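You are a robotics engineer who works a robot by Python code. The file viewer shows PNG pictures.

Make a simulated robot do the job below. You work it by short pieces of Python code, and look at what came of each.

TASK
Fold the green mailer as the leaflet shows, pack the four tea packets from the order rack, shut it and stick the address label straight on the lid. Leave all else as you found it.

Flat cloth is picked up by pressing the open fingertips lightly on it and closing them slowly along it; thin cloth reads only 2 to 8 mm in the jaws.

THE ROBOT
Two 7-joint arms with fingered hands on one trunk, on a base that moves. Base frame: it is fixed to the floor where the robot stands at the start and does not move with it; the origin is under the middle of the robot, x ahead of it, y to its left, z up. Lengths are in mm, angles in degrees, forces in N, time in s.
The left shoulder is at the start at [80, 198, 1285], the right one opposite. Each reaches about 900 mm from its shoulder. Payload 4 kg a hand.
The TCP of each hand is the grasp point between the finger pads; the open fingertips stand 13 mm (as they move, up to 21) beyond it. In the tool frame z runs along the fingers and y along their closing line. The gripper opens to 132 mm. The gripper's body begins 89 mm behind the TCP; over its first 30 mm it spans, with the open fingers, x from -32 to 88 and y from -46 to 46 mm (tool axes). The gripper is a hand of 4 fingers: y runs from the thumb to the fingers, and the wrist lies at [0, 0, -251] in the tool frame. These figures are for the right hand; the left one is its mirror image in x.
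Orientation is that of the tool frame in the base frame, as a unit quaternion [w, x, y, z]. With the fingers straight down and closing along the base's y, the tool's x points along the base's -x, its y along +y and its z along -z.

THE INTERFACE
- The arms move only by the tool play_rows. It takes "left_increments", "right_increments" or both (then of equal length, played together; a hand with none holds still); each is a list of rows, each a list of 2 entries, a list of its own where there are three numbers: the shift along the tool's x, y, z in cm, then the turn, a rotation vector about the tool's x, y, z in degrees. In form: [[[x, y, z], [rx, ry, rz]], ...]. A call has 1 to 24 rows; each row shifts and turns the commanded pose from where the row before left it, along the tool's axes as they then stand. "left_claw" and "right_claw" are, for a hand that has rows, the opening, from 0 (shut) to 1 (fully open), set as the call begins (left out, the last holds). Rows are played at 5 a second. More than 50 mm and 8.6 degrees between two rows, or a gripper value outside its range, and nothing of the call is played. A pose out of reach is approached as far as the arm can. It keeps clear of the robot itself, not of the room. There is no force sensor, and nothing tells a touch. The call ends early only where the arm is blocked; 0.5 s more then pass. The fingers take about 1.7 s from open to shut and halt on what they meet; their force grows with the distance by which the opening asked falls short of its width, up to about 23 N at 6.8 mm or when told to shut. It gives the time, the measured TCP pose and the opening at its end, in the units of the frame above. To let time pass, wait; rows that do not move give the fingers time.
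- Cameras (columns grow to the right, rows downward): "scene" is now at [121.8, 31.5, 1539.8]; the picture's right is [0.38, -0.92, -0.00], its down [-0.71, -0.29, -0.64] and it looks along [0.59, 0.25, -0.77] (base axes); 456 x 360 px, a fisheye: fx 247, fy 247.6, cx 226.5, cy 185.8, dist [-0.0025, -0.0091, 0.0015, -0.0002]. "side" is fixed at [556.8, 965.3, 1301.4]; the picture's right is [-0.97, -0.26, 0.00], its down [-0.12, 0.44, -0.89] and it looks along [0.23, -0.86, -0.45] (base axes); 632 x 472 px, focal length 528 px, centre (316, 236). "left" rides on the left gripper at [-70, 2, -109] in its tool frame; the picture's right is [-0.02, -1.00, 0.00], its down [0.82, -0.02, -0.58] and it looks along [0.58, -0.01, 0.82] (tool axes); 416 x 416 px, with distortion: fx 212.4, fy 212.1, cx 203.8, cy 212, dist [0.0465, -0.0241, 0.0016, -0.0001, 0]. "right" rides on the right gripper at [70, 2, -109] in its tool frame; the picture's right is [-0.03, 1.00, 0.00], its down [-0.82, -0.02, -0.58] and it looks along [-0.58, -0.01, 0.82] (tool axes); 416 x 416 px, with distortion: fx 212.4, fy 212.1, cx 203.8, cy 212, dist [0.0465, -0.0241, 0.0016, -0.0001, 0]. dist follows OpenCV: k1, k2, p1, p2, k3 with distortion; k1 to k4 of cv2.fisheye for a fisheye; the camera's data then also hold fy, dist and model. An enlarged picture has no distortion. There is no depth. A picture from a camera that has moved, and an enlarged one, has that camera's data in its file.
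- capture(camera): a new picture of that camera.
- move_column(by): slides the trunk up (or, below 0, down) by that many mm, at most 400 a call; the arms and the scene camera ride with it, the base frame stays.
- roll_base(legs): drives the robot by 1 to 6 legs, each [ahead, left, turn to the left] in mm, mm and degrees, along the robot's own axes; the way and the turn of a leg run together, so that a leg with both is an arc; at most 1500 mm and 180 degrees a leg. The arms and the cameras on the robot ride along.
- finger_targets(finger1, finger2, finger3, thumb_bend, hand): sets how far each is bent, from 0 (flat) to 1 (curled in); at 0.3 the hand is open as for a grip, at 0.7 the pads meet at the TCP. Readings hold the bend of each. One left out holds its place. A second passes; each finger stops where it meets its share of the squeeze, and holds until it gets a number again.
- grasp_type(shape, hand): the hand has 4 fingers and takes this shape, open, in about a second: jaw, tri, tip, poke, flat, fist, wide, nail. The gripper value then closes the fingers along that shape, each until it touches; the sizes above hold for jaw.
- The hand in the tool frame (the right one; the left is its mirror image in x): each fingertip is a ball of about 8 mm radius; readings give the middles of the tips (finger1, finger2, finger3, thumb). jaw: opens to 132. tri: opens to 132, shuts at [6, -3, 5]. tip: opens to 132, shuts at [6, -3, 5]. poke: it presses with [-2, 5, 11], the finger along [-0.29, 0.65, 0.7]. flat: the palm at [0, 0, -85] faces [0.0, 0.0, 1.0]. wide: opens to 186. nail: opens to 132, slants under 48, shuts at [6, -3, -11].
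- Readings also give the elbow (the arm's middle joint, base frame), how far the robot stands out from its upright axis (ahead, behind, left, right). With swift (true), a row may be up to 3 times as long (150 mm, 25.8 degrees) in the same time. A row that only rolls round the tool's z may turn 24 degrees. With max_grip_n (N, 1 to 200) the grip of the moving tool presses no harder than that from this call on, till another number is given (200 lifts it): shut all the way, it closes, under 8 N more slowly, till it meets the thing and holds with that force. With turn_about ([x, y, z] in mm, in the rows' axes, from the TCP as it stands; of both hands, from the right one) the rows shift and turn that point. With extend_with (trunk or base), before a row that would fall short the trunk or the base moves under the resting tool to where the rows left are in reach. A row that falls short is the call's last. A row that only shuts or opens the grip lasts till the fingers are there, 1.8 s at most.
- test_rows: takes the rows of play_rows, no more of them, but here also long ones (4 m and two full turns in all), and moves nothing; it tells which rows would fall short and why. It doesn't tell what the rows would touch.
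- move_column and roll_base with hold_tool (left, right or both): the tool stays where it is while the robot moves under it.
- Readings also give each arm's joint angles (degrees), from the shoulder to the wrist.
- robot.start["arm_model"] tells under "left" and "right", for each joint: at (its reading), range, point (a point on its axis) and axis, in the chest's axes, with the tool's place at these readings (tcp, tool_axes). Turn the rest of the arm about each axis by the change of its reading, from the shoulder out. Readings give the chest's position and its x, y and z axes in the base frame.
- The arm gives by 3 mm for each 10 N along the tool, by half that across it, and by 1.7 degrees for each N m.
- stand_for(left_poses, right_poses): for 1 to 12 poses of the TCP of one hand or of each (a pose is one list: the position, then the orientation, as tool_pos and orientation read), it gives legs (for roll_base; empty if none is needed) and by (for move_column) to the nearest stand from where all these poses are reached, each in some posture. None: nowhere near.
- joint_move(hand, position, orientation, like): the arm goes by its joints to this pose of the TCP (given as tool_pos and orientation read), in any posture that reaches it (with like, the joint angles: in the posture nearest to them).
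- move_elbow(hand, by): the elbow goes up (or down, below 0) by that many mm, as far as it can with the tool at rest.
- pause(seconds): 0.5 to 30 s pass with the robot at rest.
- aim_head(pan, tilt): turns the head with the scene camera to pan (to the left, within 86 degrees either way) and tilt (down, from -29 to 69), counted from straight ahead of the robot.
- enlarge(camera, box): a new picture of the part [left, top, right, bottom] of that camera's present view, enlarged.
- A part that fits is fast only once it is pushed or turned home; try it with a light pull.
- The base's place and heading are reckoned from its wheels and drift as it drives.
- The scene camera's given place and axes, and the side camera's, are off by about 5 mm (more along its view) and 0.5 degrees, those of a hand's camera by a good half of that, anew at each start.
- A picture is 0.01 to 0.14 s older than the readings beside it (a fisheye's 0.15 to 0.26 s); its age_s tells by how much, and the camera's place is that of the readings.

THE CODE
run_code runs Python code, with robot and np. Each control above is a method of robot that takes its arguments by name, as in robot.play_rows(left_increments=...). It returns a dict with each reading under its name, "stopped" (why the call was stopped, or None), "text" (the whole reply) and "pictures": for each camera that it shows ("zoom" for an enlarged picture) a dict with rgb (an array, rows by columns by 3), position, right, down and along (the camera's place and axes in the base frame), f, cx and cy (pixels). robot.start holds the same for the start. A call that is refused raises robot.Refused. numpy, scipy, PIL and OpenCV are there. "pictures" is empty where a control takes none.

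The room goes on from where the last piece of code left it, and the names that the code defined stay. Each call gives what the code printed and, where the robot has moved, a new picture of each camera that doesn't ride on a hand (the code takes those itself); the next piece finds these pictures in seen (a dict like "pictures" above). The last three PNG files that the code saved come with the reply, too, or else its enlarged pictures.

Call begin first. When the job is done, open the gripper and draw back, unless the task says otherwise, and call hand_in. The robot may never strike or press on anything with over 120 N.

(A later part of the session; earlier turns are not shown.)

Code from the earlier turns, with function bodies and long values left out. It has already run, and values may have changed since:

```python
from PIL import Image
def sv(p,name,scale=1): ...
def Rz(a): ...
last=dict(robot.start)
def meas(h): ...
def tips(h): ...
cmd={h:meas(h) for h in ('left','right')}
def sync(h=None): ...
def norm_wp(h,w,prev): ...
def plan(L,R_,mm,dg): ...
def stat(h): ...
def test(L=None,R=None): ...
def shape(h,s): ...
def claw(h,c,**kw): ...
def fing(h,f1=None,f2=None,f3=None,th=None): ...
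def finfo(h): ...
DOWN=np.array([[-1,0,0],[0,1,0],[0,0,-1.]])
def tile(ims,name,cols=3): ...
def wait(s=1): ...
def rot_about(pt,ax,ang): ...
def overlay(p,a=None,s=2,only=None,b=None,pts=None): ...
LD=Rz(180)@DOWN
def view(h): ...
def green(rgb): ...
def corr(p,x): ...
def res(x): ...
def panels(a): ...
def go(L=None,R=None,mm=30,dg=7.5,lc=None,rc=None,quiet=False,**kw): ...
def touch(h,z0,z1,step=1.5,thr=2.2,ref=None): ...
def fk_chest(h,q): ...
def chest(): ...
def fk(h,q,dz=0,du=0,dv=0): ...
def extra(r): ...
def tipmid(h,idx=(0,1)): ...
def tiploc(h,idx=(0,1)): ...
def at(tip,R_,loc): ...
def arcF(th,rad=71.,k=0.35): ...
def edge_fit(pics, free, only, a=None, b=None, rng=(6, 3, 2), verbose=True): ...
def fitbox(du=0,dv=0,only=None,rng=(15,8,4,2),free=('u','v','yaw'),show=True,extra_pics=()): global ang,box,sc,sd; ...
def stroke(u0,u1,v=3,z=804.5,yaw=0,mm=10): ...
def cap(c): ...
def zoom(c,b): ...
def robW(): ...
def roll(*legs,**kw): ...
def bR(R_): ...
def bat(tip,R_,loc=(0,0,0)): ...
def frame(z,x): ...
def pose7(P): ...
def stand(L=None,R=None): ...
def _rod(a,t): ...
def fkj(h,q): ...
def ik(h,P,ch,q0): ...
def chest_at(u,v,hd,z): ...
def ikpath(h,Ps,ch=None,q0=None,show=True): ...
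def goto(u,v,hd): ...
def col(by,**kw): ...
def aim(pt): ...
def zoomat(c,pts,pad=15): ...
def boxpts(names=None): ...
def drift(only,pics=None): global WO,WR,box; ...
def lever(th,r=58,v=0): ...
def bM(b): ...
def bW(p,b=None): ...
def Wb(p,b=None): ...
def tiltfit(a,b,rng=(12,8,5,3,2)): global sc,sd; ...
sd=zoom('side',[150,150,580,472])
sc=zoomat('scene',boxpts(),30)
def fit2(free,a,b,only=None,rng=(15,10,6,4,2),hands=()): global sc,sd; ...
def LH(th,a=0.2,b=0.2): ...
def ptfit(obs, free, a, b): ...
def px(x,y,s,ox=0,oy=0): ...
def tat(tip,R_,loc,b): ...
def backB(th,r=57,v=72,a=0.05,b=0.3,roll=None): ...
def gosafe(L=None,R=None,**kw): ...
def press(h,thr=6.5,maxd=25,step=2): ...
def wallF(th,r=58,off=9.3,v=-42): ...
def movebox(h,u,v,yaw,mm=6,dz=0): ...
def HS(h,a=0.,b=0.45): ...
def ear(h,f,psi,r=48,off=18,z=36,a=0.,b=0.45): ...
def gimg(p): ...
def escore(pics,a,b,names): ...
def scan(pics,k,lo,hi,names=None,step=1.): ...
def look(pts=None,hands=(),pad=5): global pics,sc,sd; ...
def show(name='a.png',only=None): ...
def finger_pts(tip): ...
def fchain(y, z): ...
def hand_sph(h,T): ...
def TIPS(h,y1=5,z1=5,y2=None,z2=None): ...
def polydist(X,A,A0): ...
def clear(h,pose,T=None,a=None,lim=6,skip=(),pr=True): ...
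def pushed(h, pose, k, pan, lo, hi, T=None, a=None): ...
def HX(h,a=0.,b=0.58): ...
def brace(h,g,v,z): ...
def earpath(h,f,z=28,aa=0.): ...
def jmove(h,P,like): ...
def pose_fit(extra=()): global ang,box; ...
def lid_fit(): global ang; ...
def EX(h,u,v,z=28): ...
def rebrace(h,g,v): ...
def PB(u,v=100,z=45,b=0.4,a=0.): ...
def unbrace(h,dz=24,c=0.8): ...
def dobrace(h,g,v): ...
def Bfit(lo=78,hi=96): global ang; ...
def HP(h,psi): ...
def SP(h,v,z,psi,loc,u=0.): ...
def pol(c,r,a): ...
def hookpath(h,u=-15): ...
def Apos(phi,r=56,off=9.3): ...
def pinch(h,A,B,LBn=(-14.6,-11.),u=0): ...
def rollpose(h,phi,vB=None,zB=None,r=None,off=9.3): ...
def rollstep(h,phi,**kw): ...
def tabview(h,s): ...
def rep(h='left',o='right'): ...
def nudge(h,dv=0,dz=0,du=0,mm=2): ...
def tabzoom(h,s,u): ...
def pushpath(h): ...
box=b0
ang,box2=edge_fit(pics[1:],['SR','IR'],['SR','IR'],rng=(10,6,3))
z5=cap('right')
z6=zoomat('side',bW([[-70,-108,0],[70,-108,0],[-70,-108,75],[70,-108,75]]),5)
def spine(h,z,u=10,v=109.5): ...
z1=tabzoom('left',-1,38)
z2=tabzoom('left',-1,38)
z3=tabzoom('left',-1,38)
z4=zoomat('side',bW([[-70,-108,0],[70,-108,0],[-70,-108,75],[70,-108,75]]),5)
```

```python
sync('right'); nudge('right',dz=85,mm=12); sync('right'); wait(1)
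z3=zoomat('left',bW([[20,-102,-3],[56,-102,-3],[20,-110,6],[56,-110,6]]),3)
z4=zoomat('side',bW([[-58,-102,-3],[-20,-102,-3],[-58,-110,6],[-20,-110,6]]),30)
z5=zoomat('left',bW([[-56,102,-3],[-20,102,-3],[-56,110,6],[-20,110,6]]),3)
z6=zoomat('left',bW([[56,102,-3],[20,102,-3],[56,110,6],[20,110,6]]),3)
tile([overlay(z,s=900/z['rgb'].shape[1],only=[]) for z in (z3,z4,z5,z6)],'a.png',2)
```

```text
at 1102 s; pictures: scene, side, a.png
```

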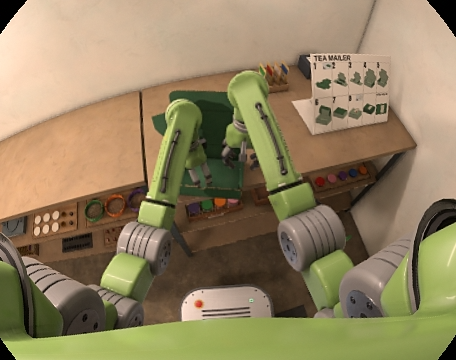

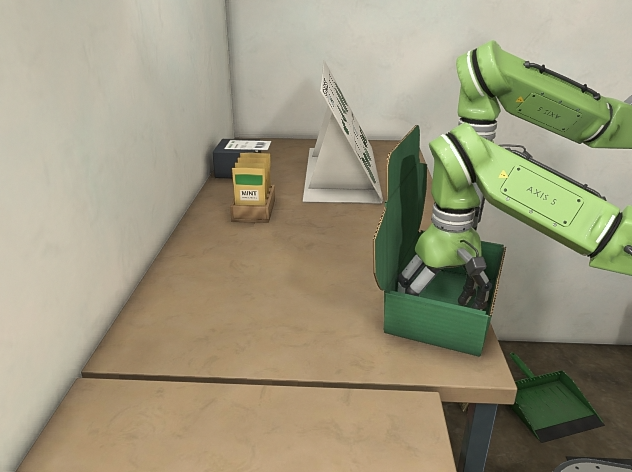

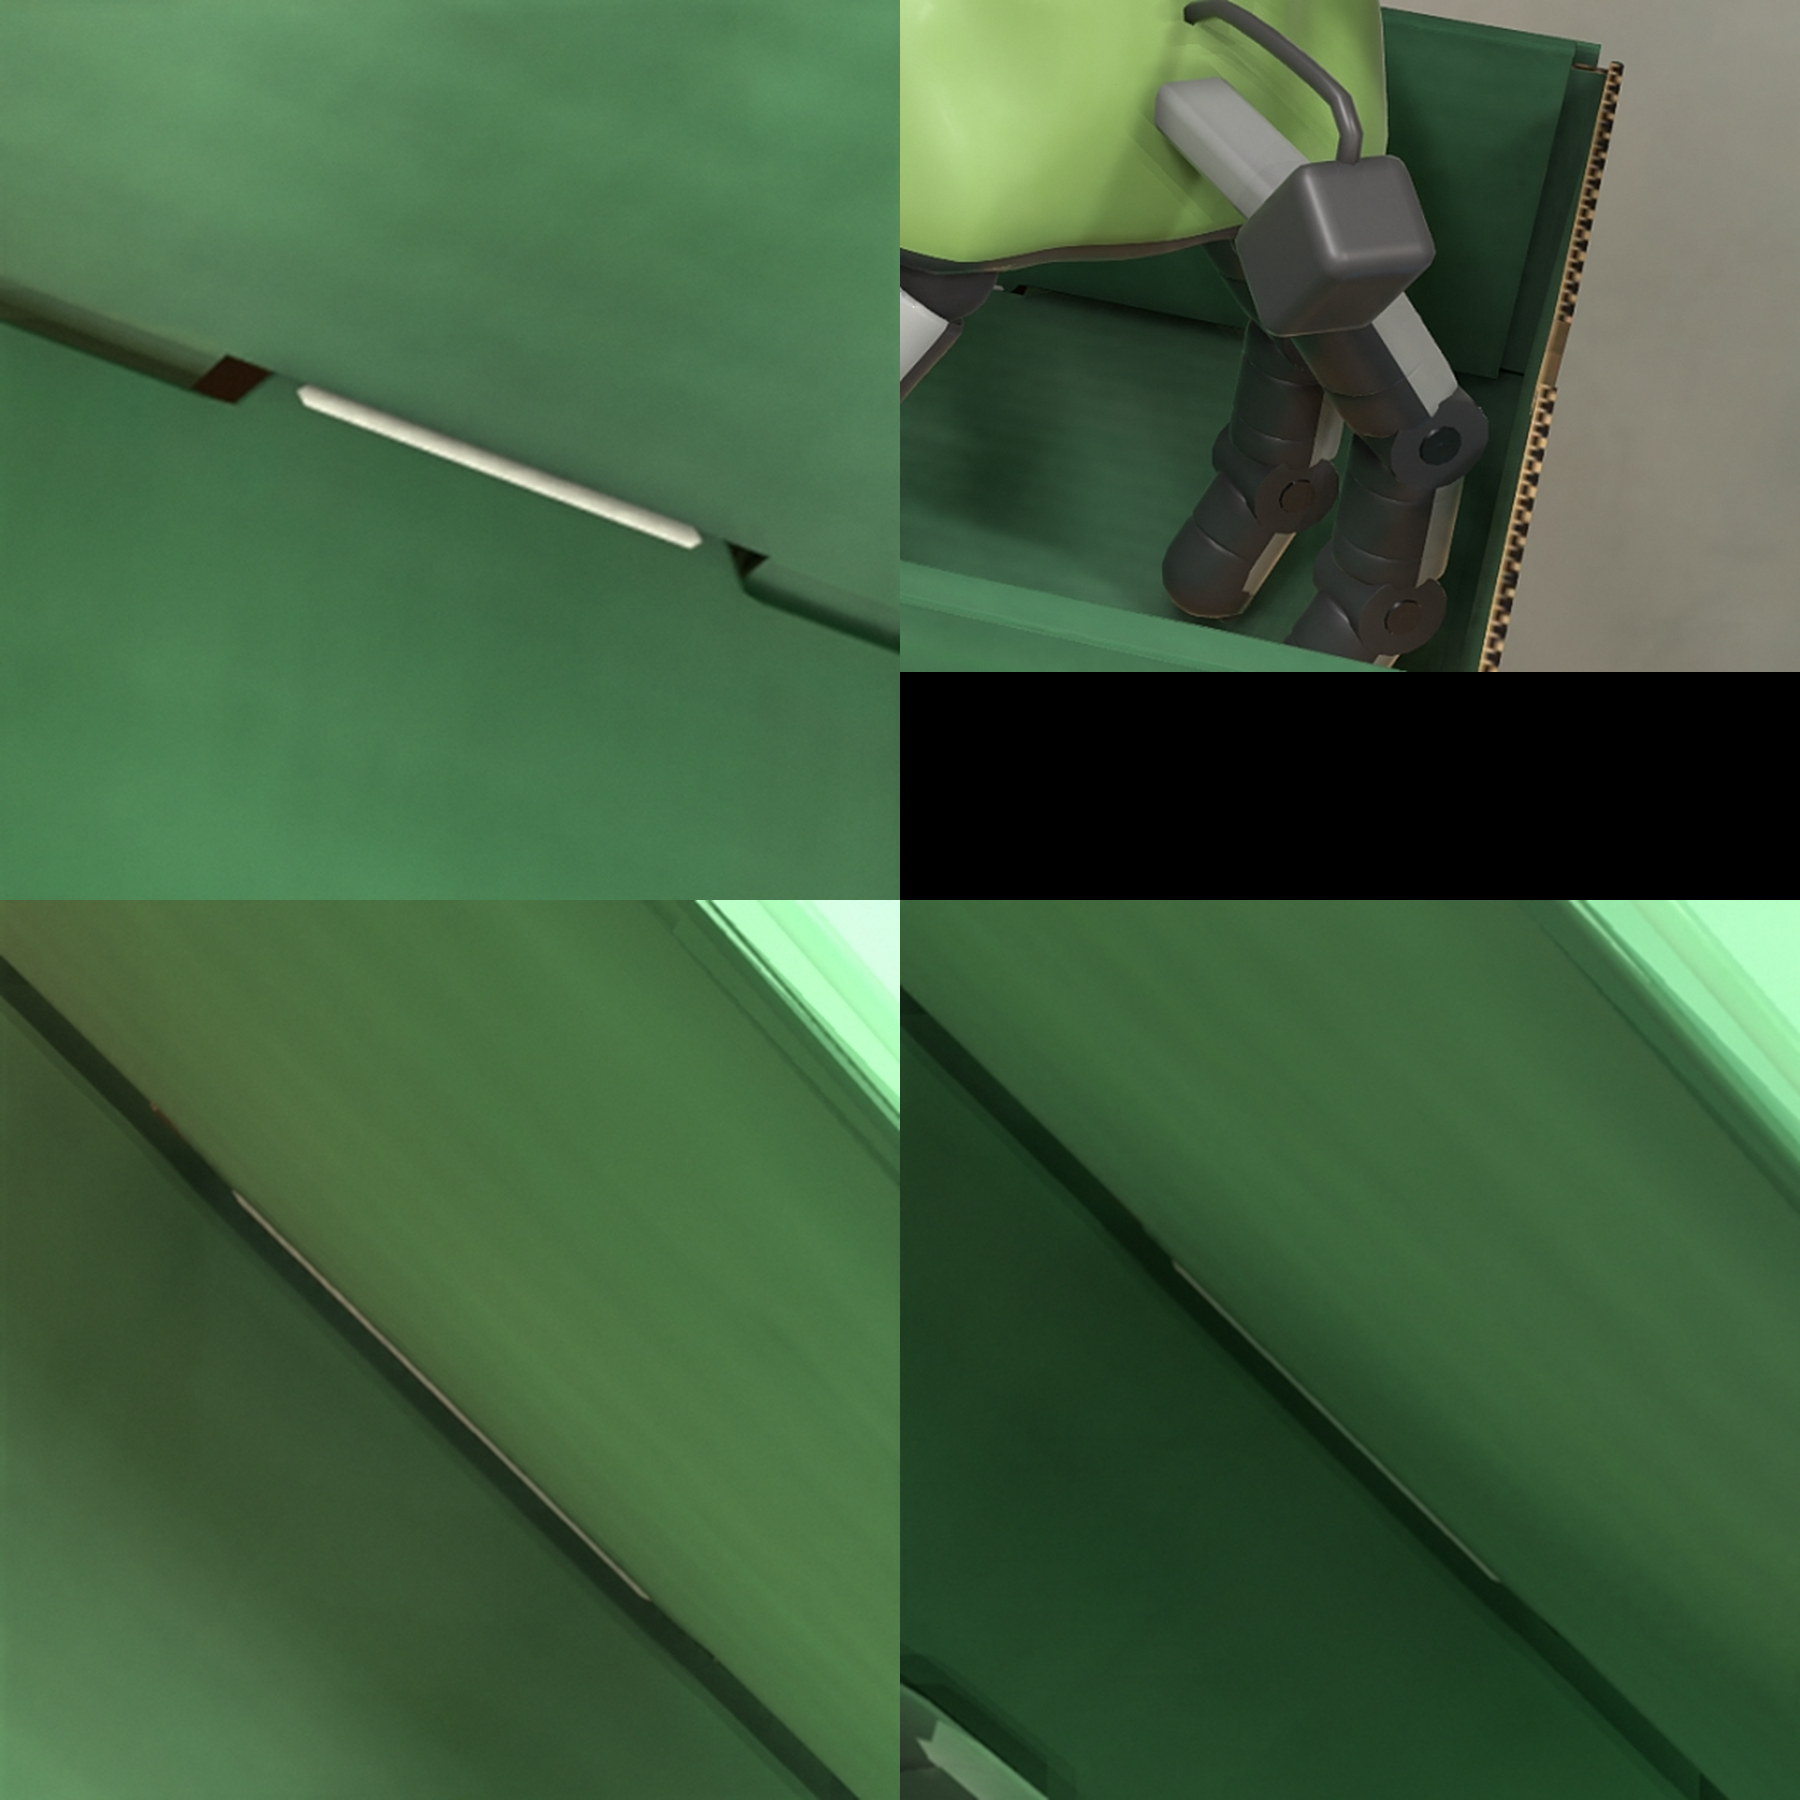

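```python
go(R=[SP('right',112,30,90,(0,5))],mm=10); claw('right',0.0,max_grip_n=15); wait(1.2); finfo('right')
unbrace('left',dz=30,c=0.4)
gosafe(L=[brace('left',-55,36,100),bat([-40,190,120],Rz(-20)@HP('left',75),[0,0,5])],mm=20)
ang.update(SR=89,IR=180)
tgt=(-70,-20,-8)
d=Rz(tgt[2]-box['yaw']); test(R=[(d@(cmd['right'][0]-[box['u'],box['v'],0])+[tgt[0],tgt[1],0],d@cmd['right'][1])])
print(cmd['left'][0])
look(); show()
```

```text
right p [-175.5 -111.9  837.8] err [1.4 0.8 0.3] rot [-0.   0.   0.1] open 40.3 t 1103.9
right jaw 7.1 [0.7, 0.7, 0.69, 0.67] [[17.6, 8.8, 5.3], [-17.8, 8.9, 5.7], [-18.4, -9.9, 5.1], [18.1, -10.0, 4.5]]
left p [-111.2  185.1  928.4] err [ 0.2 -0.9  1.1] rot [0.1 0.2 0.1] open 52.2 t 1113.4
every row is in reach
right fingertips at the last pose, as now bent (base frame): [[596.0, 103.0, 832.0], [632.0, 106.0, 832.0], [634.0, 87.0, 832.0], [597.0, 84.0, 833.0]]
[-111.4  186.   927.3]
at 1113 s; pictures: scene, side, a.png
```

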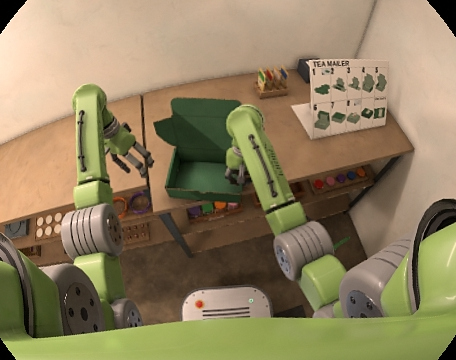

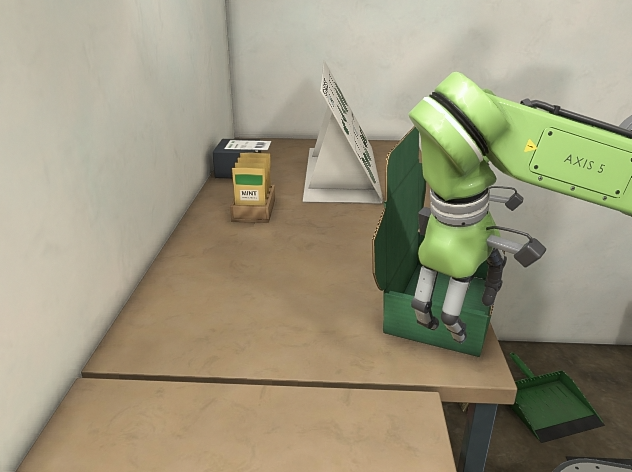

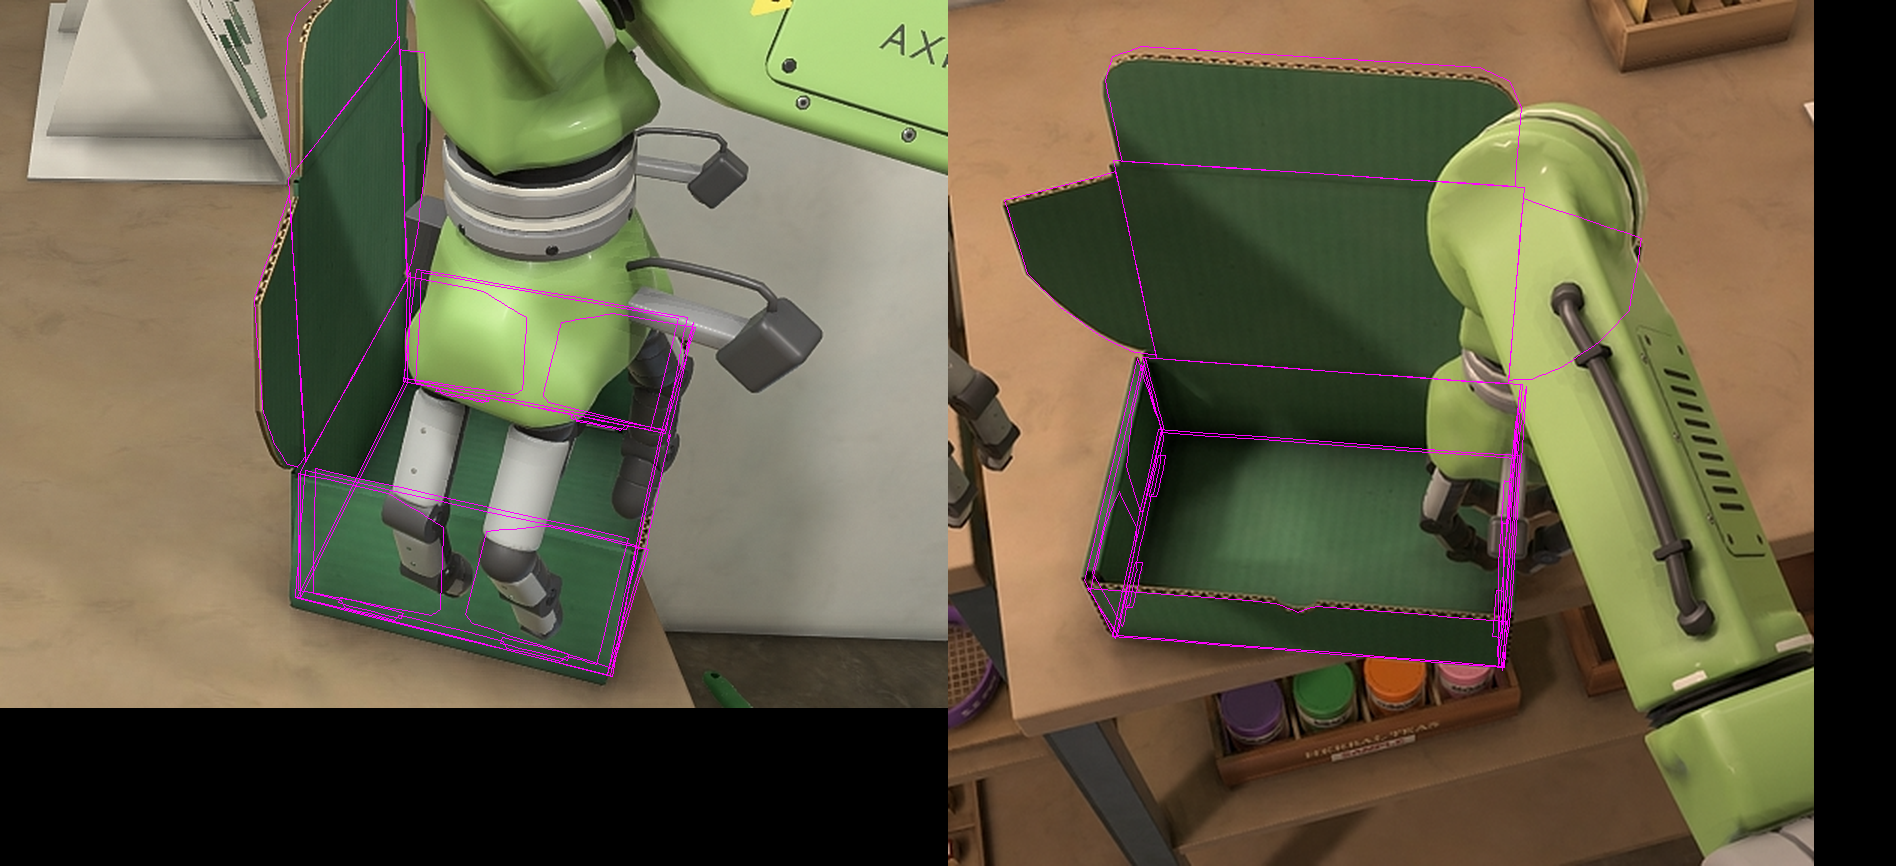

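```python
movebox('right',-100,-15,-8,mm=6)
claw('right',0.3); wait(1); sync('right'); go(R=[SP('right',112,105,90,(0,5))],mm=15,max_grip_n=200); claw('right',0); claw('left',0)
gosafe(R=[spine('right',105,u=0)],L=[spine('left',105,u=0)],mm=15,dg=6); sync()
look(hands=['left','right']); show()
```

```text
right p [-114.4 -125.7  836. ] err [ 1.2  0.2 -1.5] rot [-0.  0.  0.] open 6.8 t 1116.1
right p [-114.3 -125.6  912.6] err [1.3 0.3 0.1] rot [-0.1  0.   0. ] open 40.1 t 1120.6
left p [-82.3 109.6 914.8] err [ 0.  -1.7  2.3] rot [ 0.2  0.3 -0.1] open 0.0 t 1128.4
right p [-116.2 -141.6  912.9] err [ 1.5 -0.3  0.4] rot [-0.   0.4 -0.1] open 0.1 t 1128.4
at 1128 s; pictures: scene, side, a.png
```

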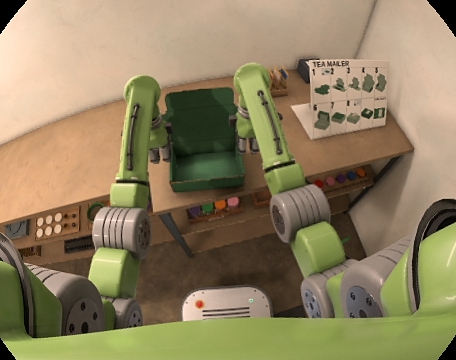

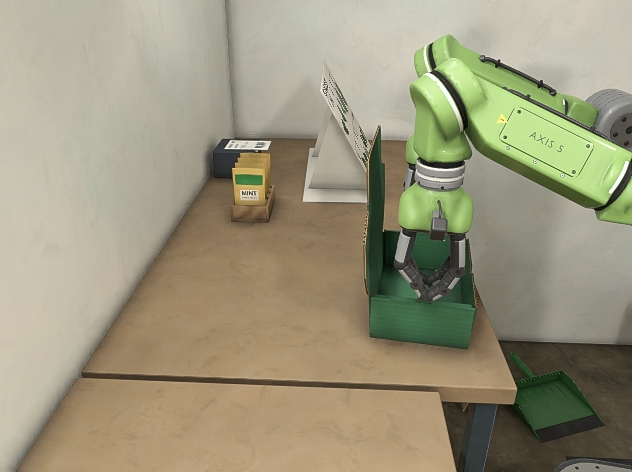

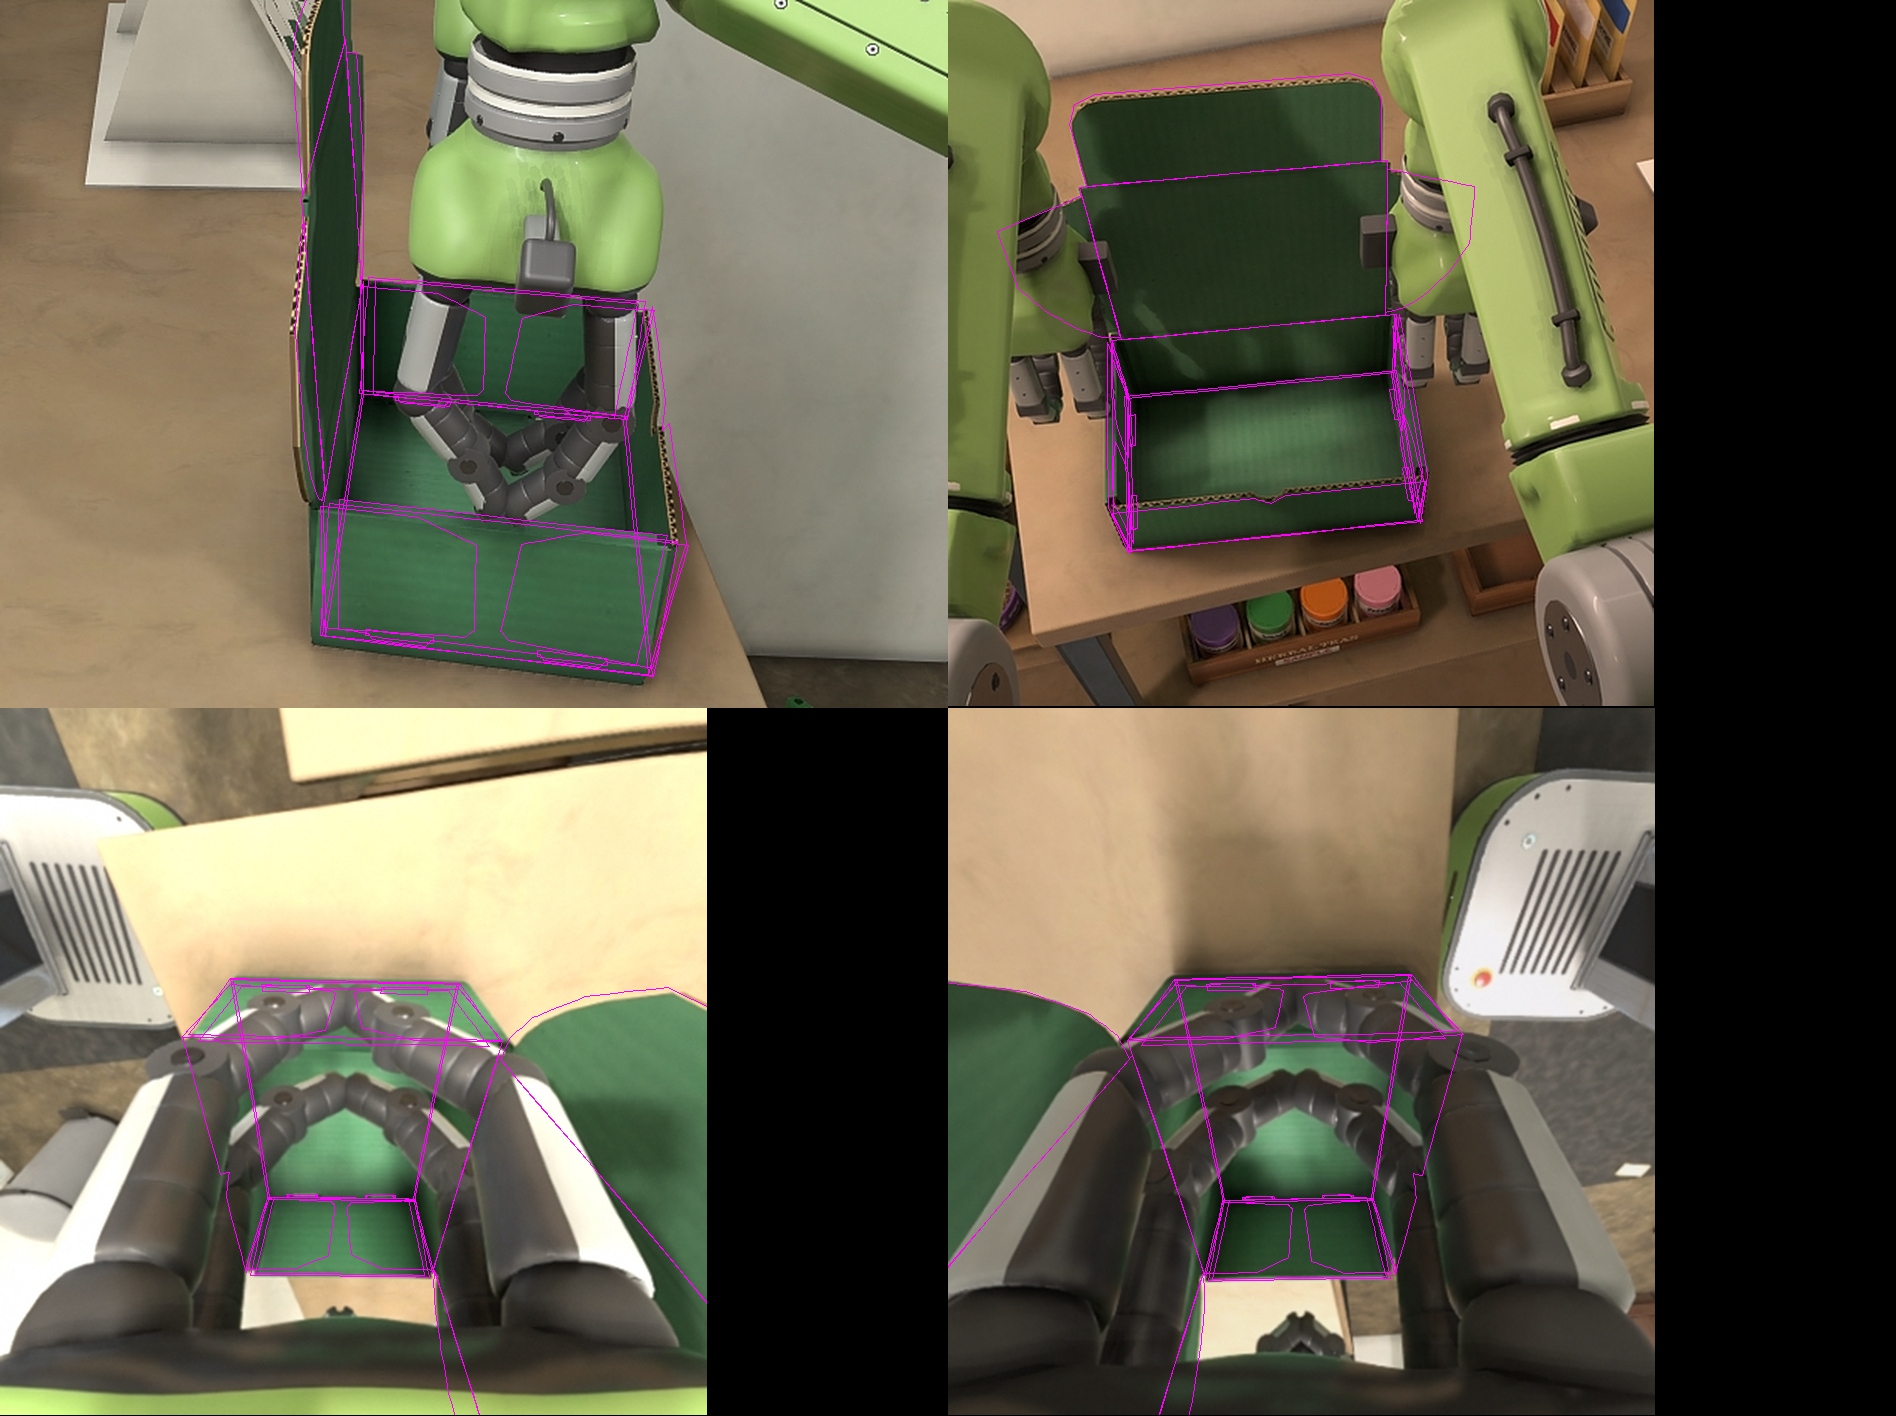

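```python
box['u']+=2.5
def tabs2(h,s): return zoomat(h,bW([[-58,s*104,-3],[58,s*104,-3],[-58,s*108,10],[58,s*108,10]]),3)
go(R=[spine('right',88,u=0)],L=[spine('left',88,u=0)],mm=6,quiet=True); sync()
za=[tabs2('left',-1),tabs2('right',1)]
for z in np.arange(84,66,-2.):
    go(R=[spine('right',z,u=0)],L=[spine('left',z,u=0)],quiet=True); e=[meas(h)[0][2]-cmd[h][0][2] for h in ('left','right')]
    print(z,np.round(e,1),Wb(tips('left'))[1:3,1:].ravel(),Wb(tips('right'))[1:3,1:].ravel())
    if max(e)>12.5: break
wait(2); zb=[tabs2('left',-1),tabs2('right',1)]
go(R=[spine('right',88,u=0)],L=[spine('left',88,u=0)],mm=6,quiet=True); sync(); wait(1)
zc=[tabs2('left',-1),tabs2('right',1)]
ims=[overlay(z,s=950/z['rgb'].shape[1],only=[]).crop((0,330,950,620)) for z in za+zb+zc]
tile(ims,'a.png',2)
```

```text
84.0 [-0.6 -0.1] [110.5  84.5 111.   83.8] [-109.7   83.4 -109.8   83.7]
82.0 [1.8 0.6] [110.4  84.9 110.8  84.2] [-109.4   82.  -109.5   82.5]
80.0 [0.8 2.3] [110.4  81.9 110.8  81.2] [-109.5   81.8 -109.6   82.2]
78.0 [2.5 4.1] [110.7  81.6 111.2  80.9] [-110.    83.3 -109.6   82. ]
76.0 [4.4 6. ] [110.7  81.5 111.   80.9] [-108.    83.2 -107.2   84. ]
74.0 [6.2 7.9] [110.7  81.3 111.   80.7] [-107.9   83.2 -107.1   83.9]
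72.0 [7.5 8.9] [110.2  80.7 110.6  80.1] [-108.    82.1 -107.2   83. ]
70.0 [ 9.1 10.6] [110.1  80.4 110.4  79.8] [-107.9   81.9 -107.1   82.7]
68.0 [11. 12.] [110.1  80.3 110.5  79.7] [-109.6   81.3 -108.7   82.1]
at 1139 s; pictures: scene, side, a.png
```

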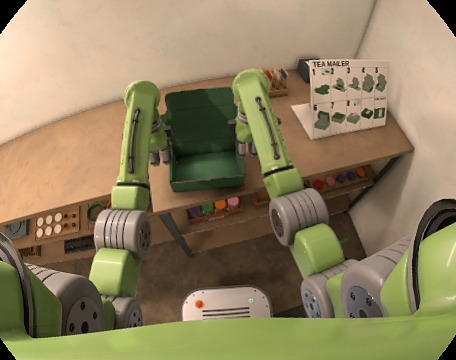

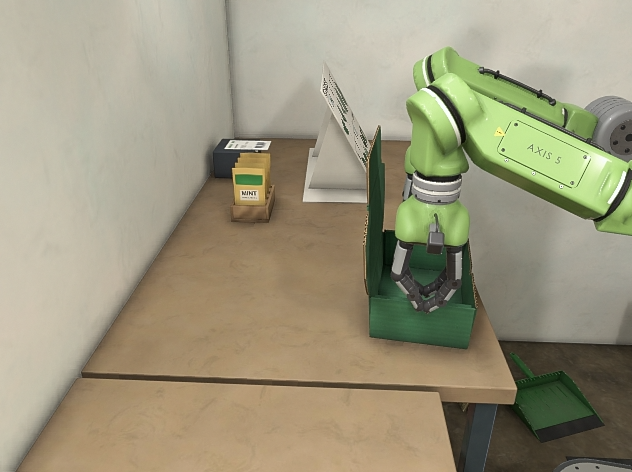

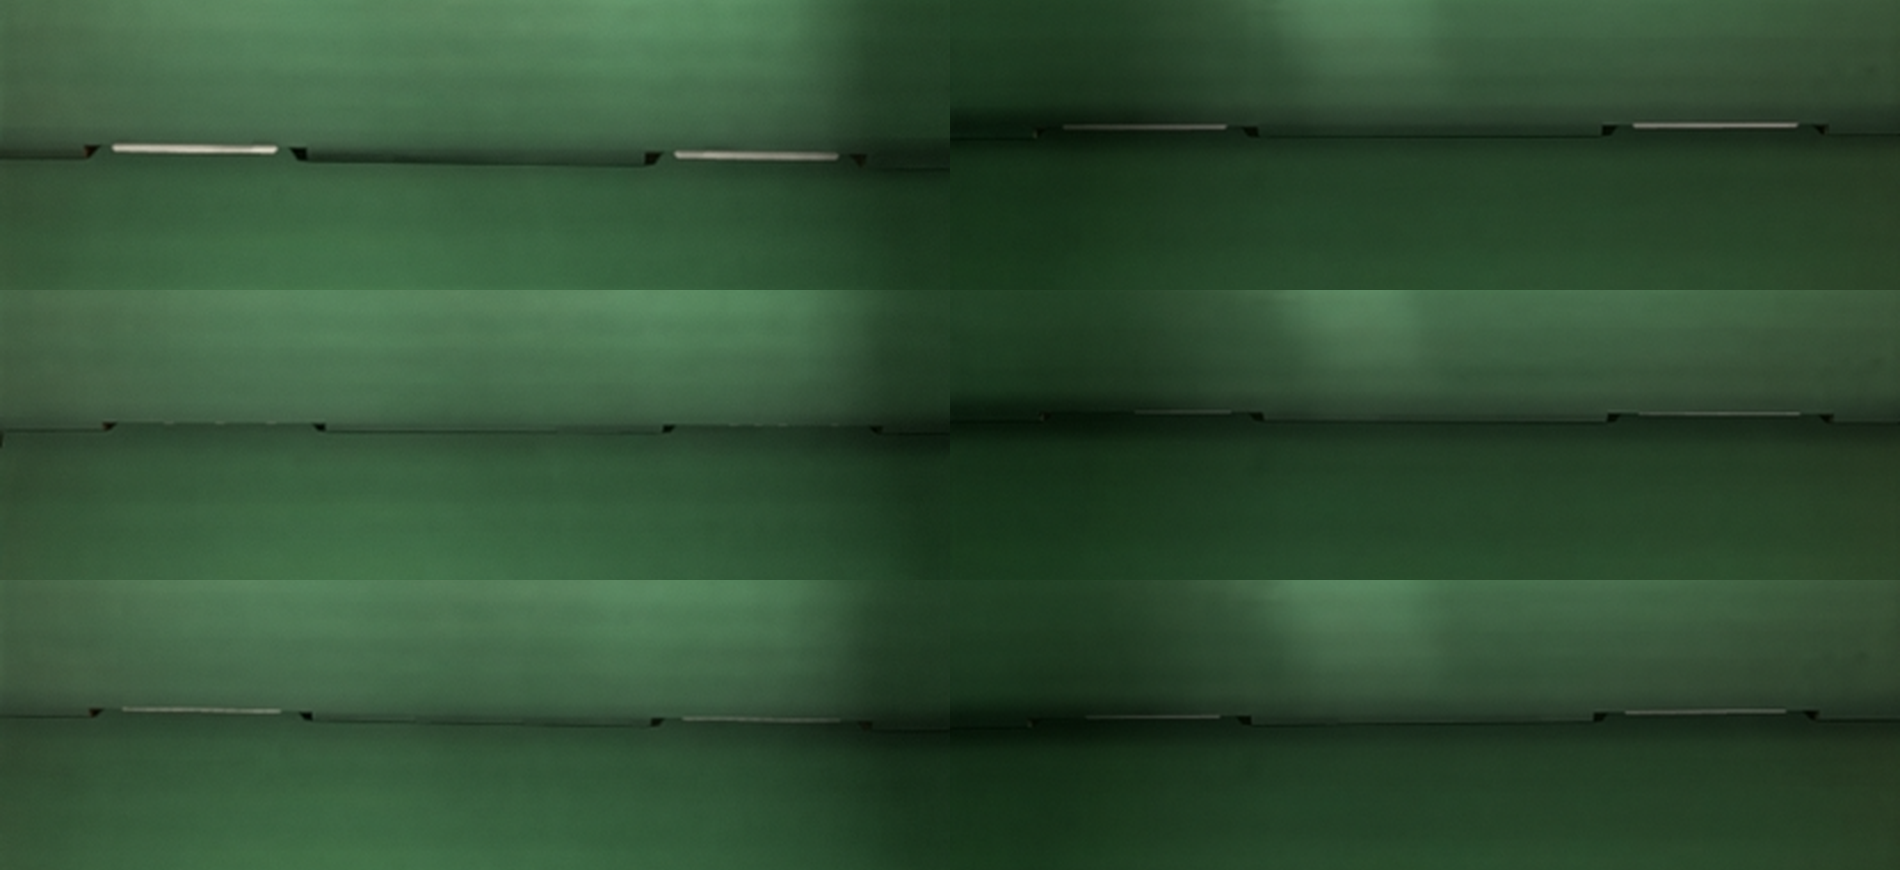

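```python
gosafe(R=[spine('right',110,u=0),bat([-70,-215,110],HP('right',60),[0,0,5])],L=[spine('left',110,u=0),bat([-70,215,110],HP('left',60),[0,0,5])],mm=20,dg=7); sync()
aim([100,-450,900])
za=zoomat('scene',np.array([[-57,-420,800],[-57,-845,800],[100,-420,1068],[100,-845,1068]]),3)
zb=zoomat('scene',np.array([[200,-290,800],[290,-450,800],[290,-290,930],[290,-450,930],[200,-450,800]]),3)
zc=zoomat('side',np.array([[200,-290,800],[290,-450,800],[290,-290,930],[290,-450,930],[200,-450,800]]),3)
sv(za,'a.png') if 0 else Image.fromarray(za['rgb']).resize((1824,1440),Image.LANCZOS).save('a.png')
tile([overlay(z,s=950/z['rgb'].shape[1],only=[]) for z in (zb,zc)],'b.png',2)
```

```text
left p [-141.9  209.9  904.1] err [ -5.3  -0.2 -12.7] rot [-0.6  1.6 -0.3] open 0.0 t 1143.4
right p [-199.4 -221.3  913.7] err [-2.3 -0.6 -3.1] rot [ 0.2  0.2 -0.1] open 0.1 t 1143.4
at 1145 s; pictures: scene, side, a.png, b.png
```

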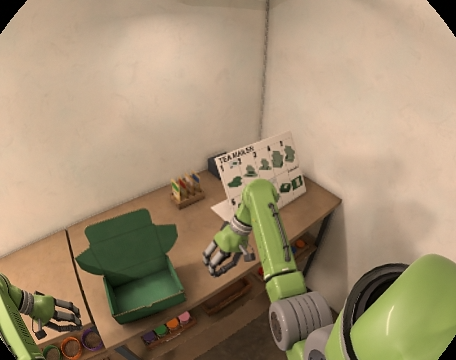

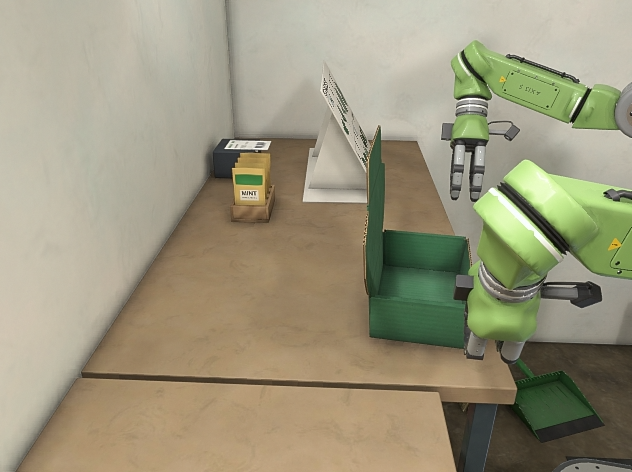

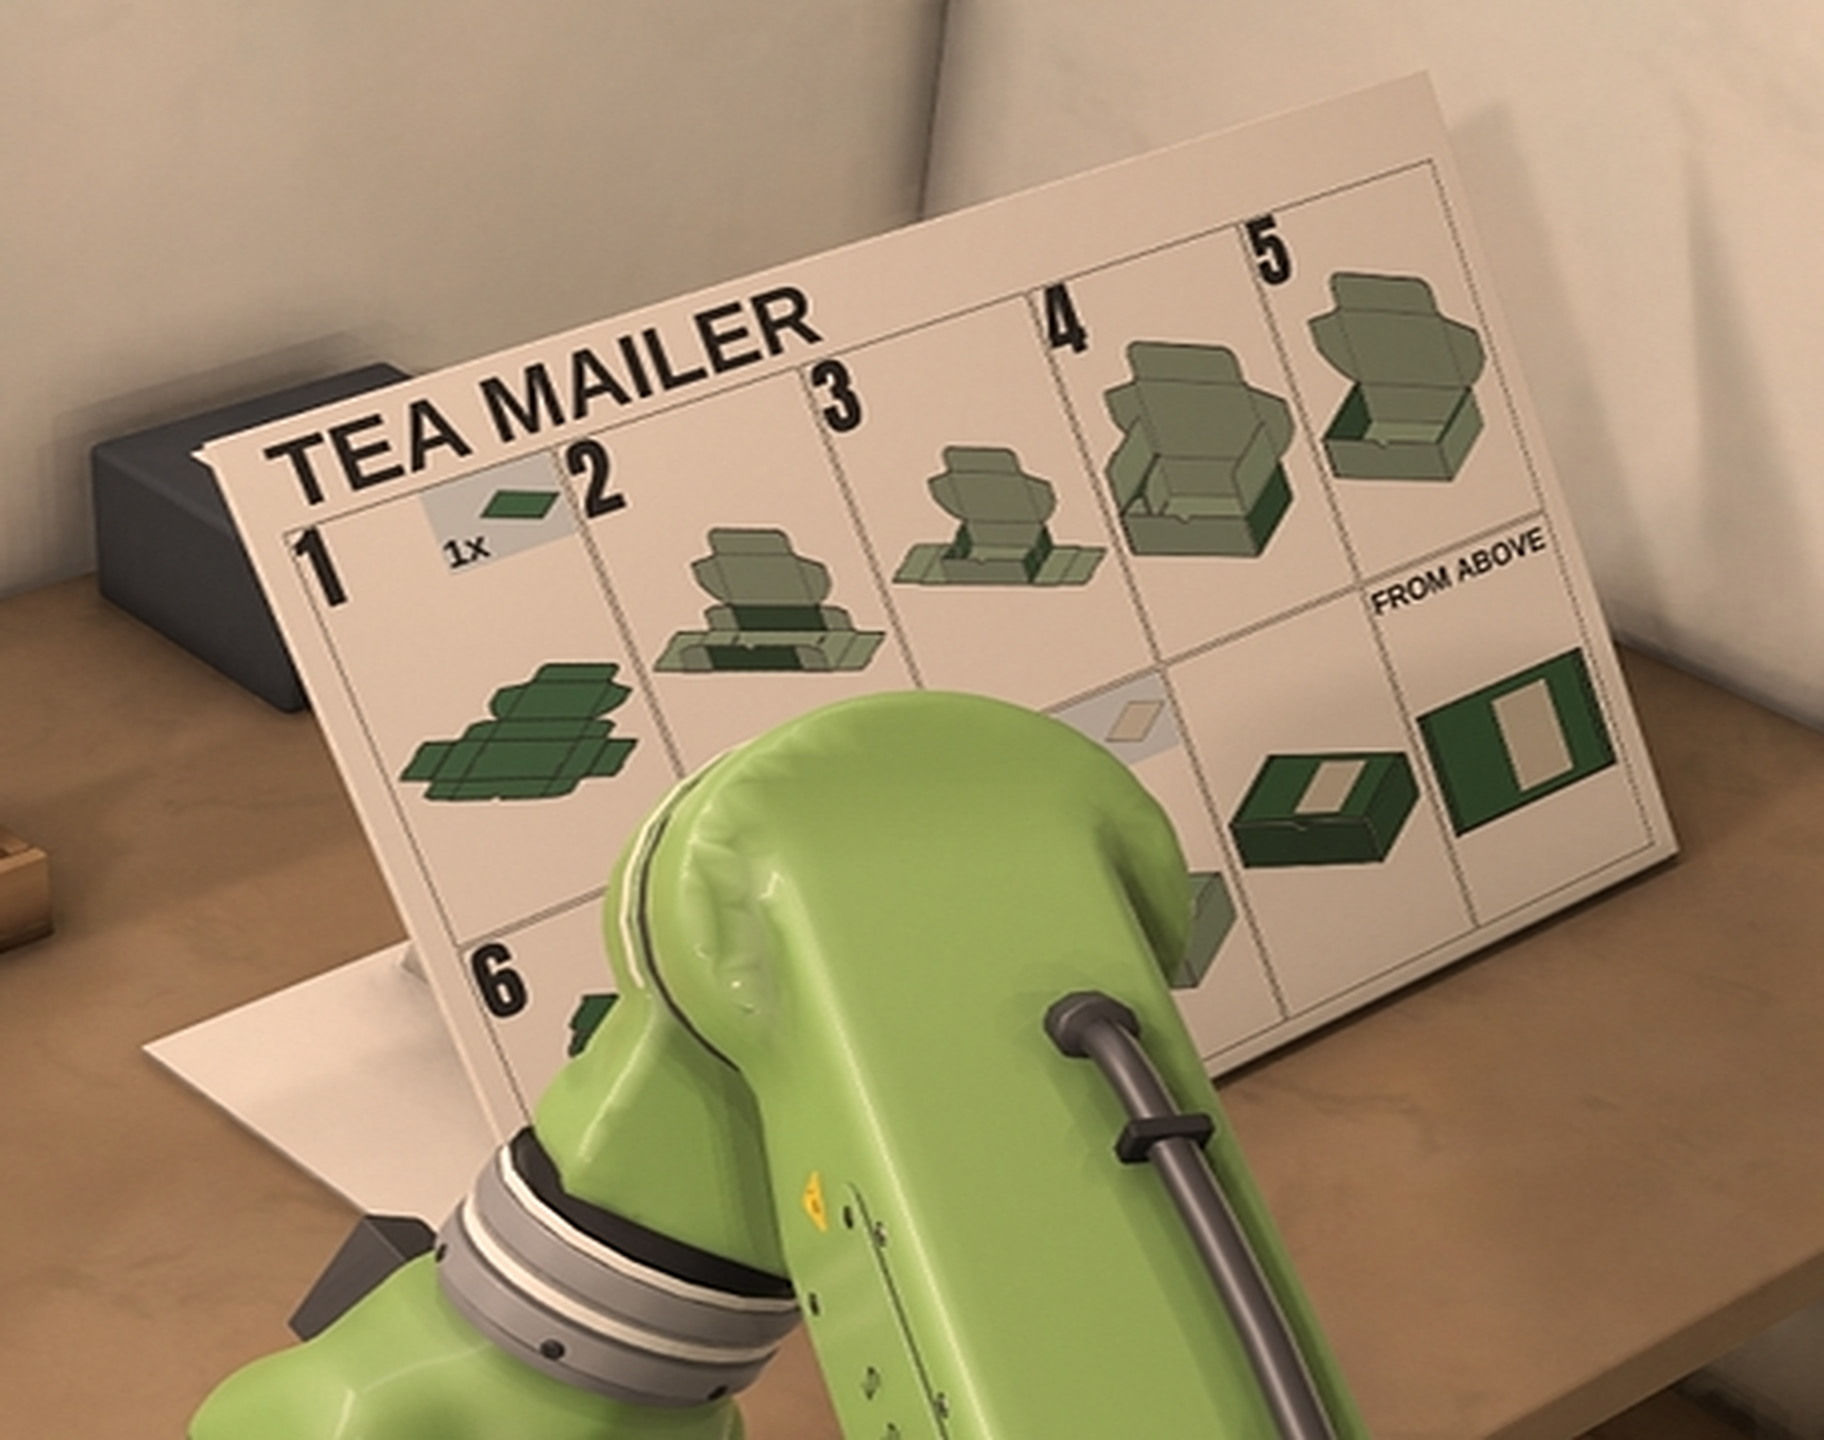

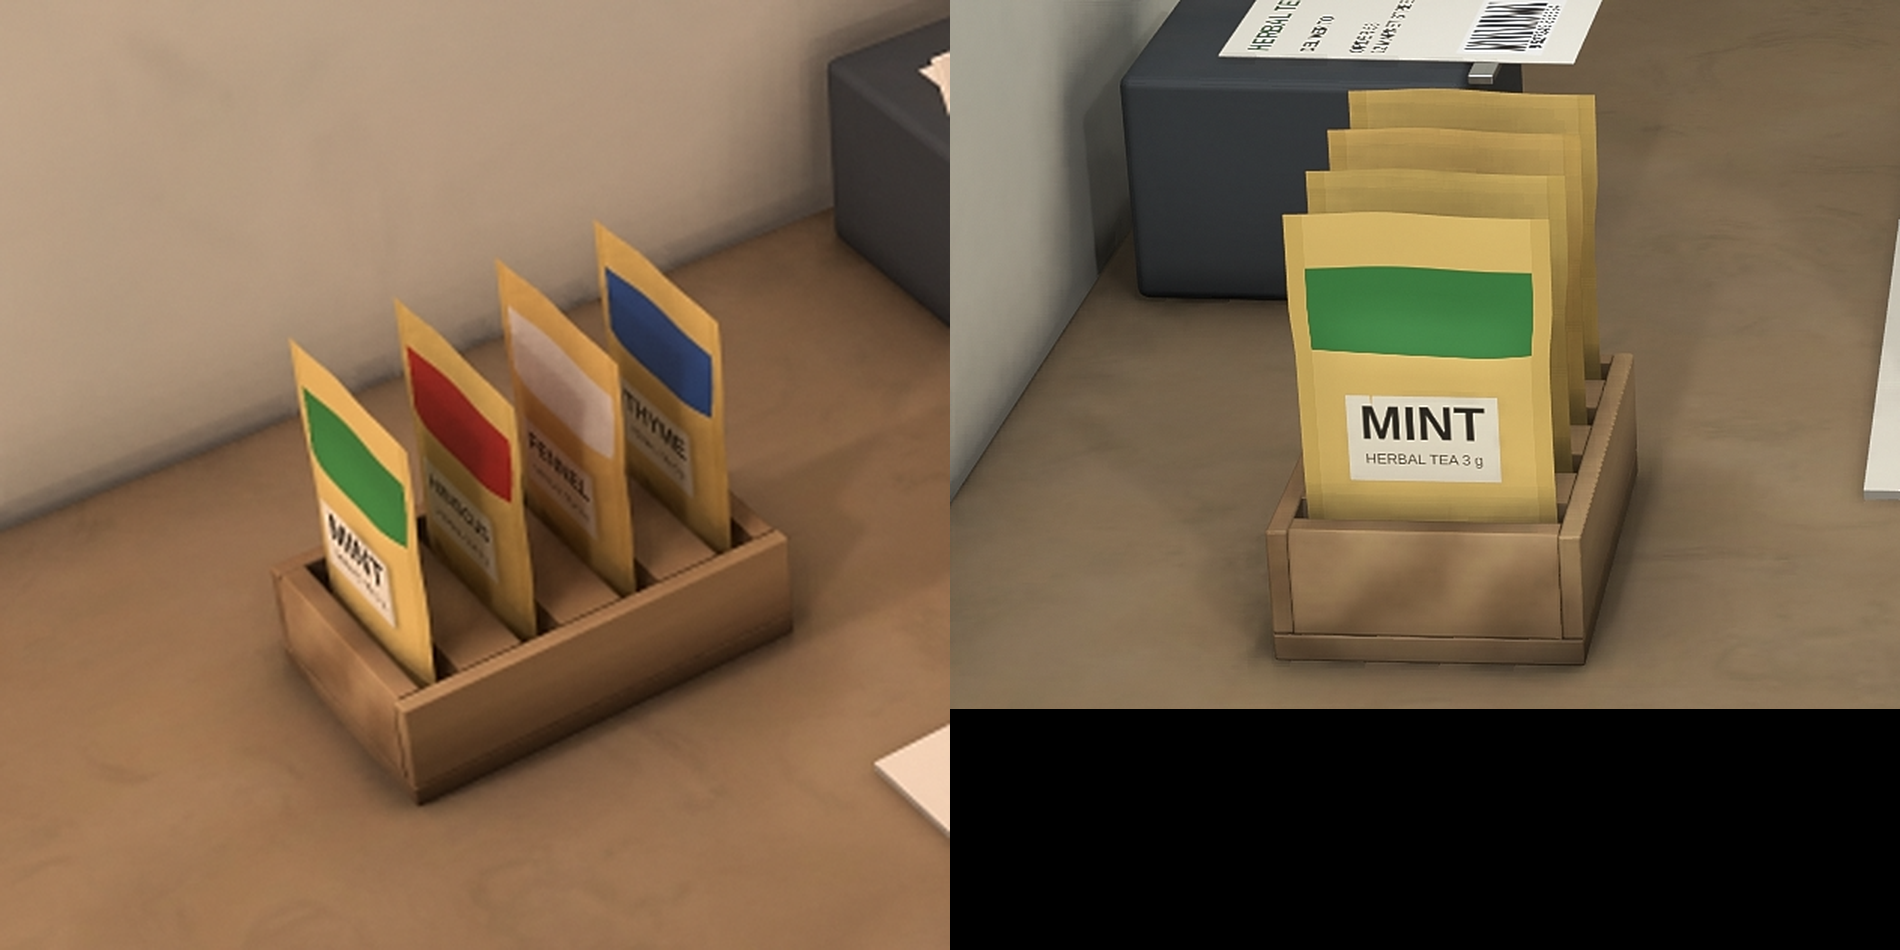

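```python
print(last['left_joint angles'],last['right_joint angles'],chest()[0])
gosafe(R=[bat([-50,-215,120],HP('right',55),[0,0,5])],L=[bat([-50,215,120],HP('left',55),[0,0,5])],mm=10); sync()
roll([60,-15,0]); aim(bW([20,0,90]))
LOW=np.array([[-80,-125,0],[-80,125,0],[90,125,0],[90,-125,0],[100,-170,200],[100,170,200],[100,100,275],[100,-100,275]])
ang.update(F=85,B=86,lid=-2,tuck=0,dL=2,dR=0,eBR=90,eFR=90)
look()
for ps in ([sd],[sc]):
    a_,b_=edge_fit(ps,['u','v','yaw','lid'],['F','SL','SR','dL','dR','tuck'],rng=(6,4,2))
show()
```

```text
[24.1, -18.8, 97.9, 25.2, 94.0, -151.4, -38.3] [16.3, -16.3, 97.6, 24.5, 91.0, -147.6, -38.4] [-639.2   54.2 1241.7]
left p [-110.7  208.7  939.2] err [ 6.   1.  12.6] rot [ 0.4 -1.6  0.3] open 0.0 t 1146.6
right p [-176.4 -222.4  930.2] err [0.9 1.4 3.6] rot [-0.4 -0.1  0.1] open 0.1 t 1146.6
robot (array([-598.9,   37.3]), np.float64(-10.284699676028751))
{'u': -95.0, 'v': -9.2, 'yaw': -8.1, 'lid': 0.2} n [167] med 0.23
{'u': -101.5, 'v': -14.5, 'yaw': -8.1, 'lid': -0.5} n [247] med 0.46
at 1150 s; pictures: scene, side, a.png
```

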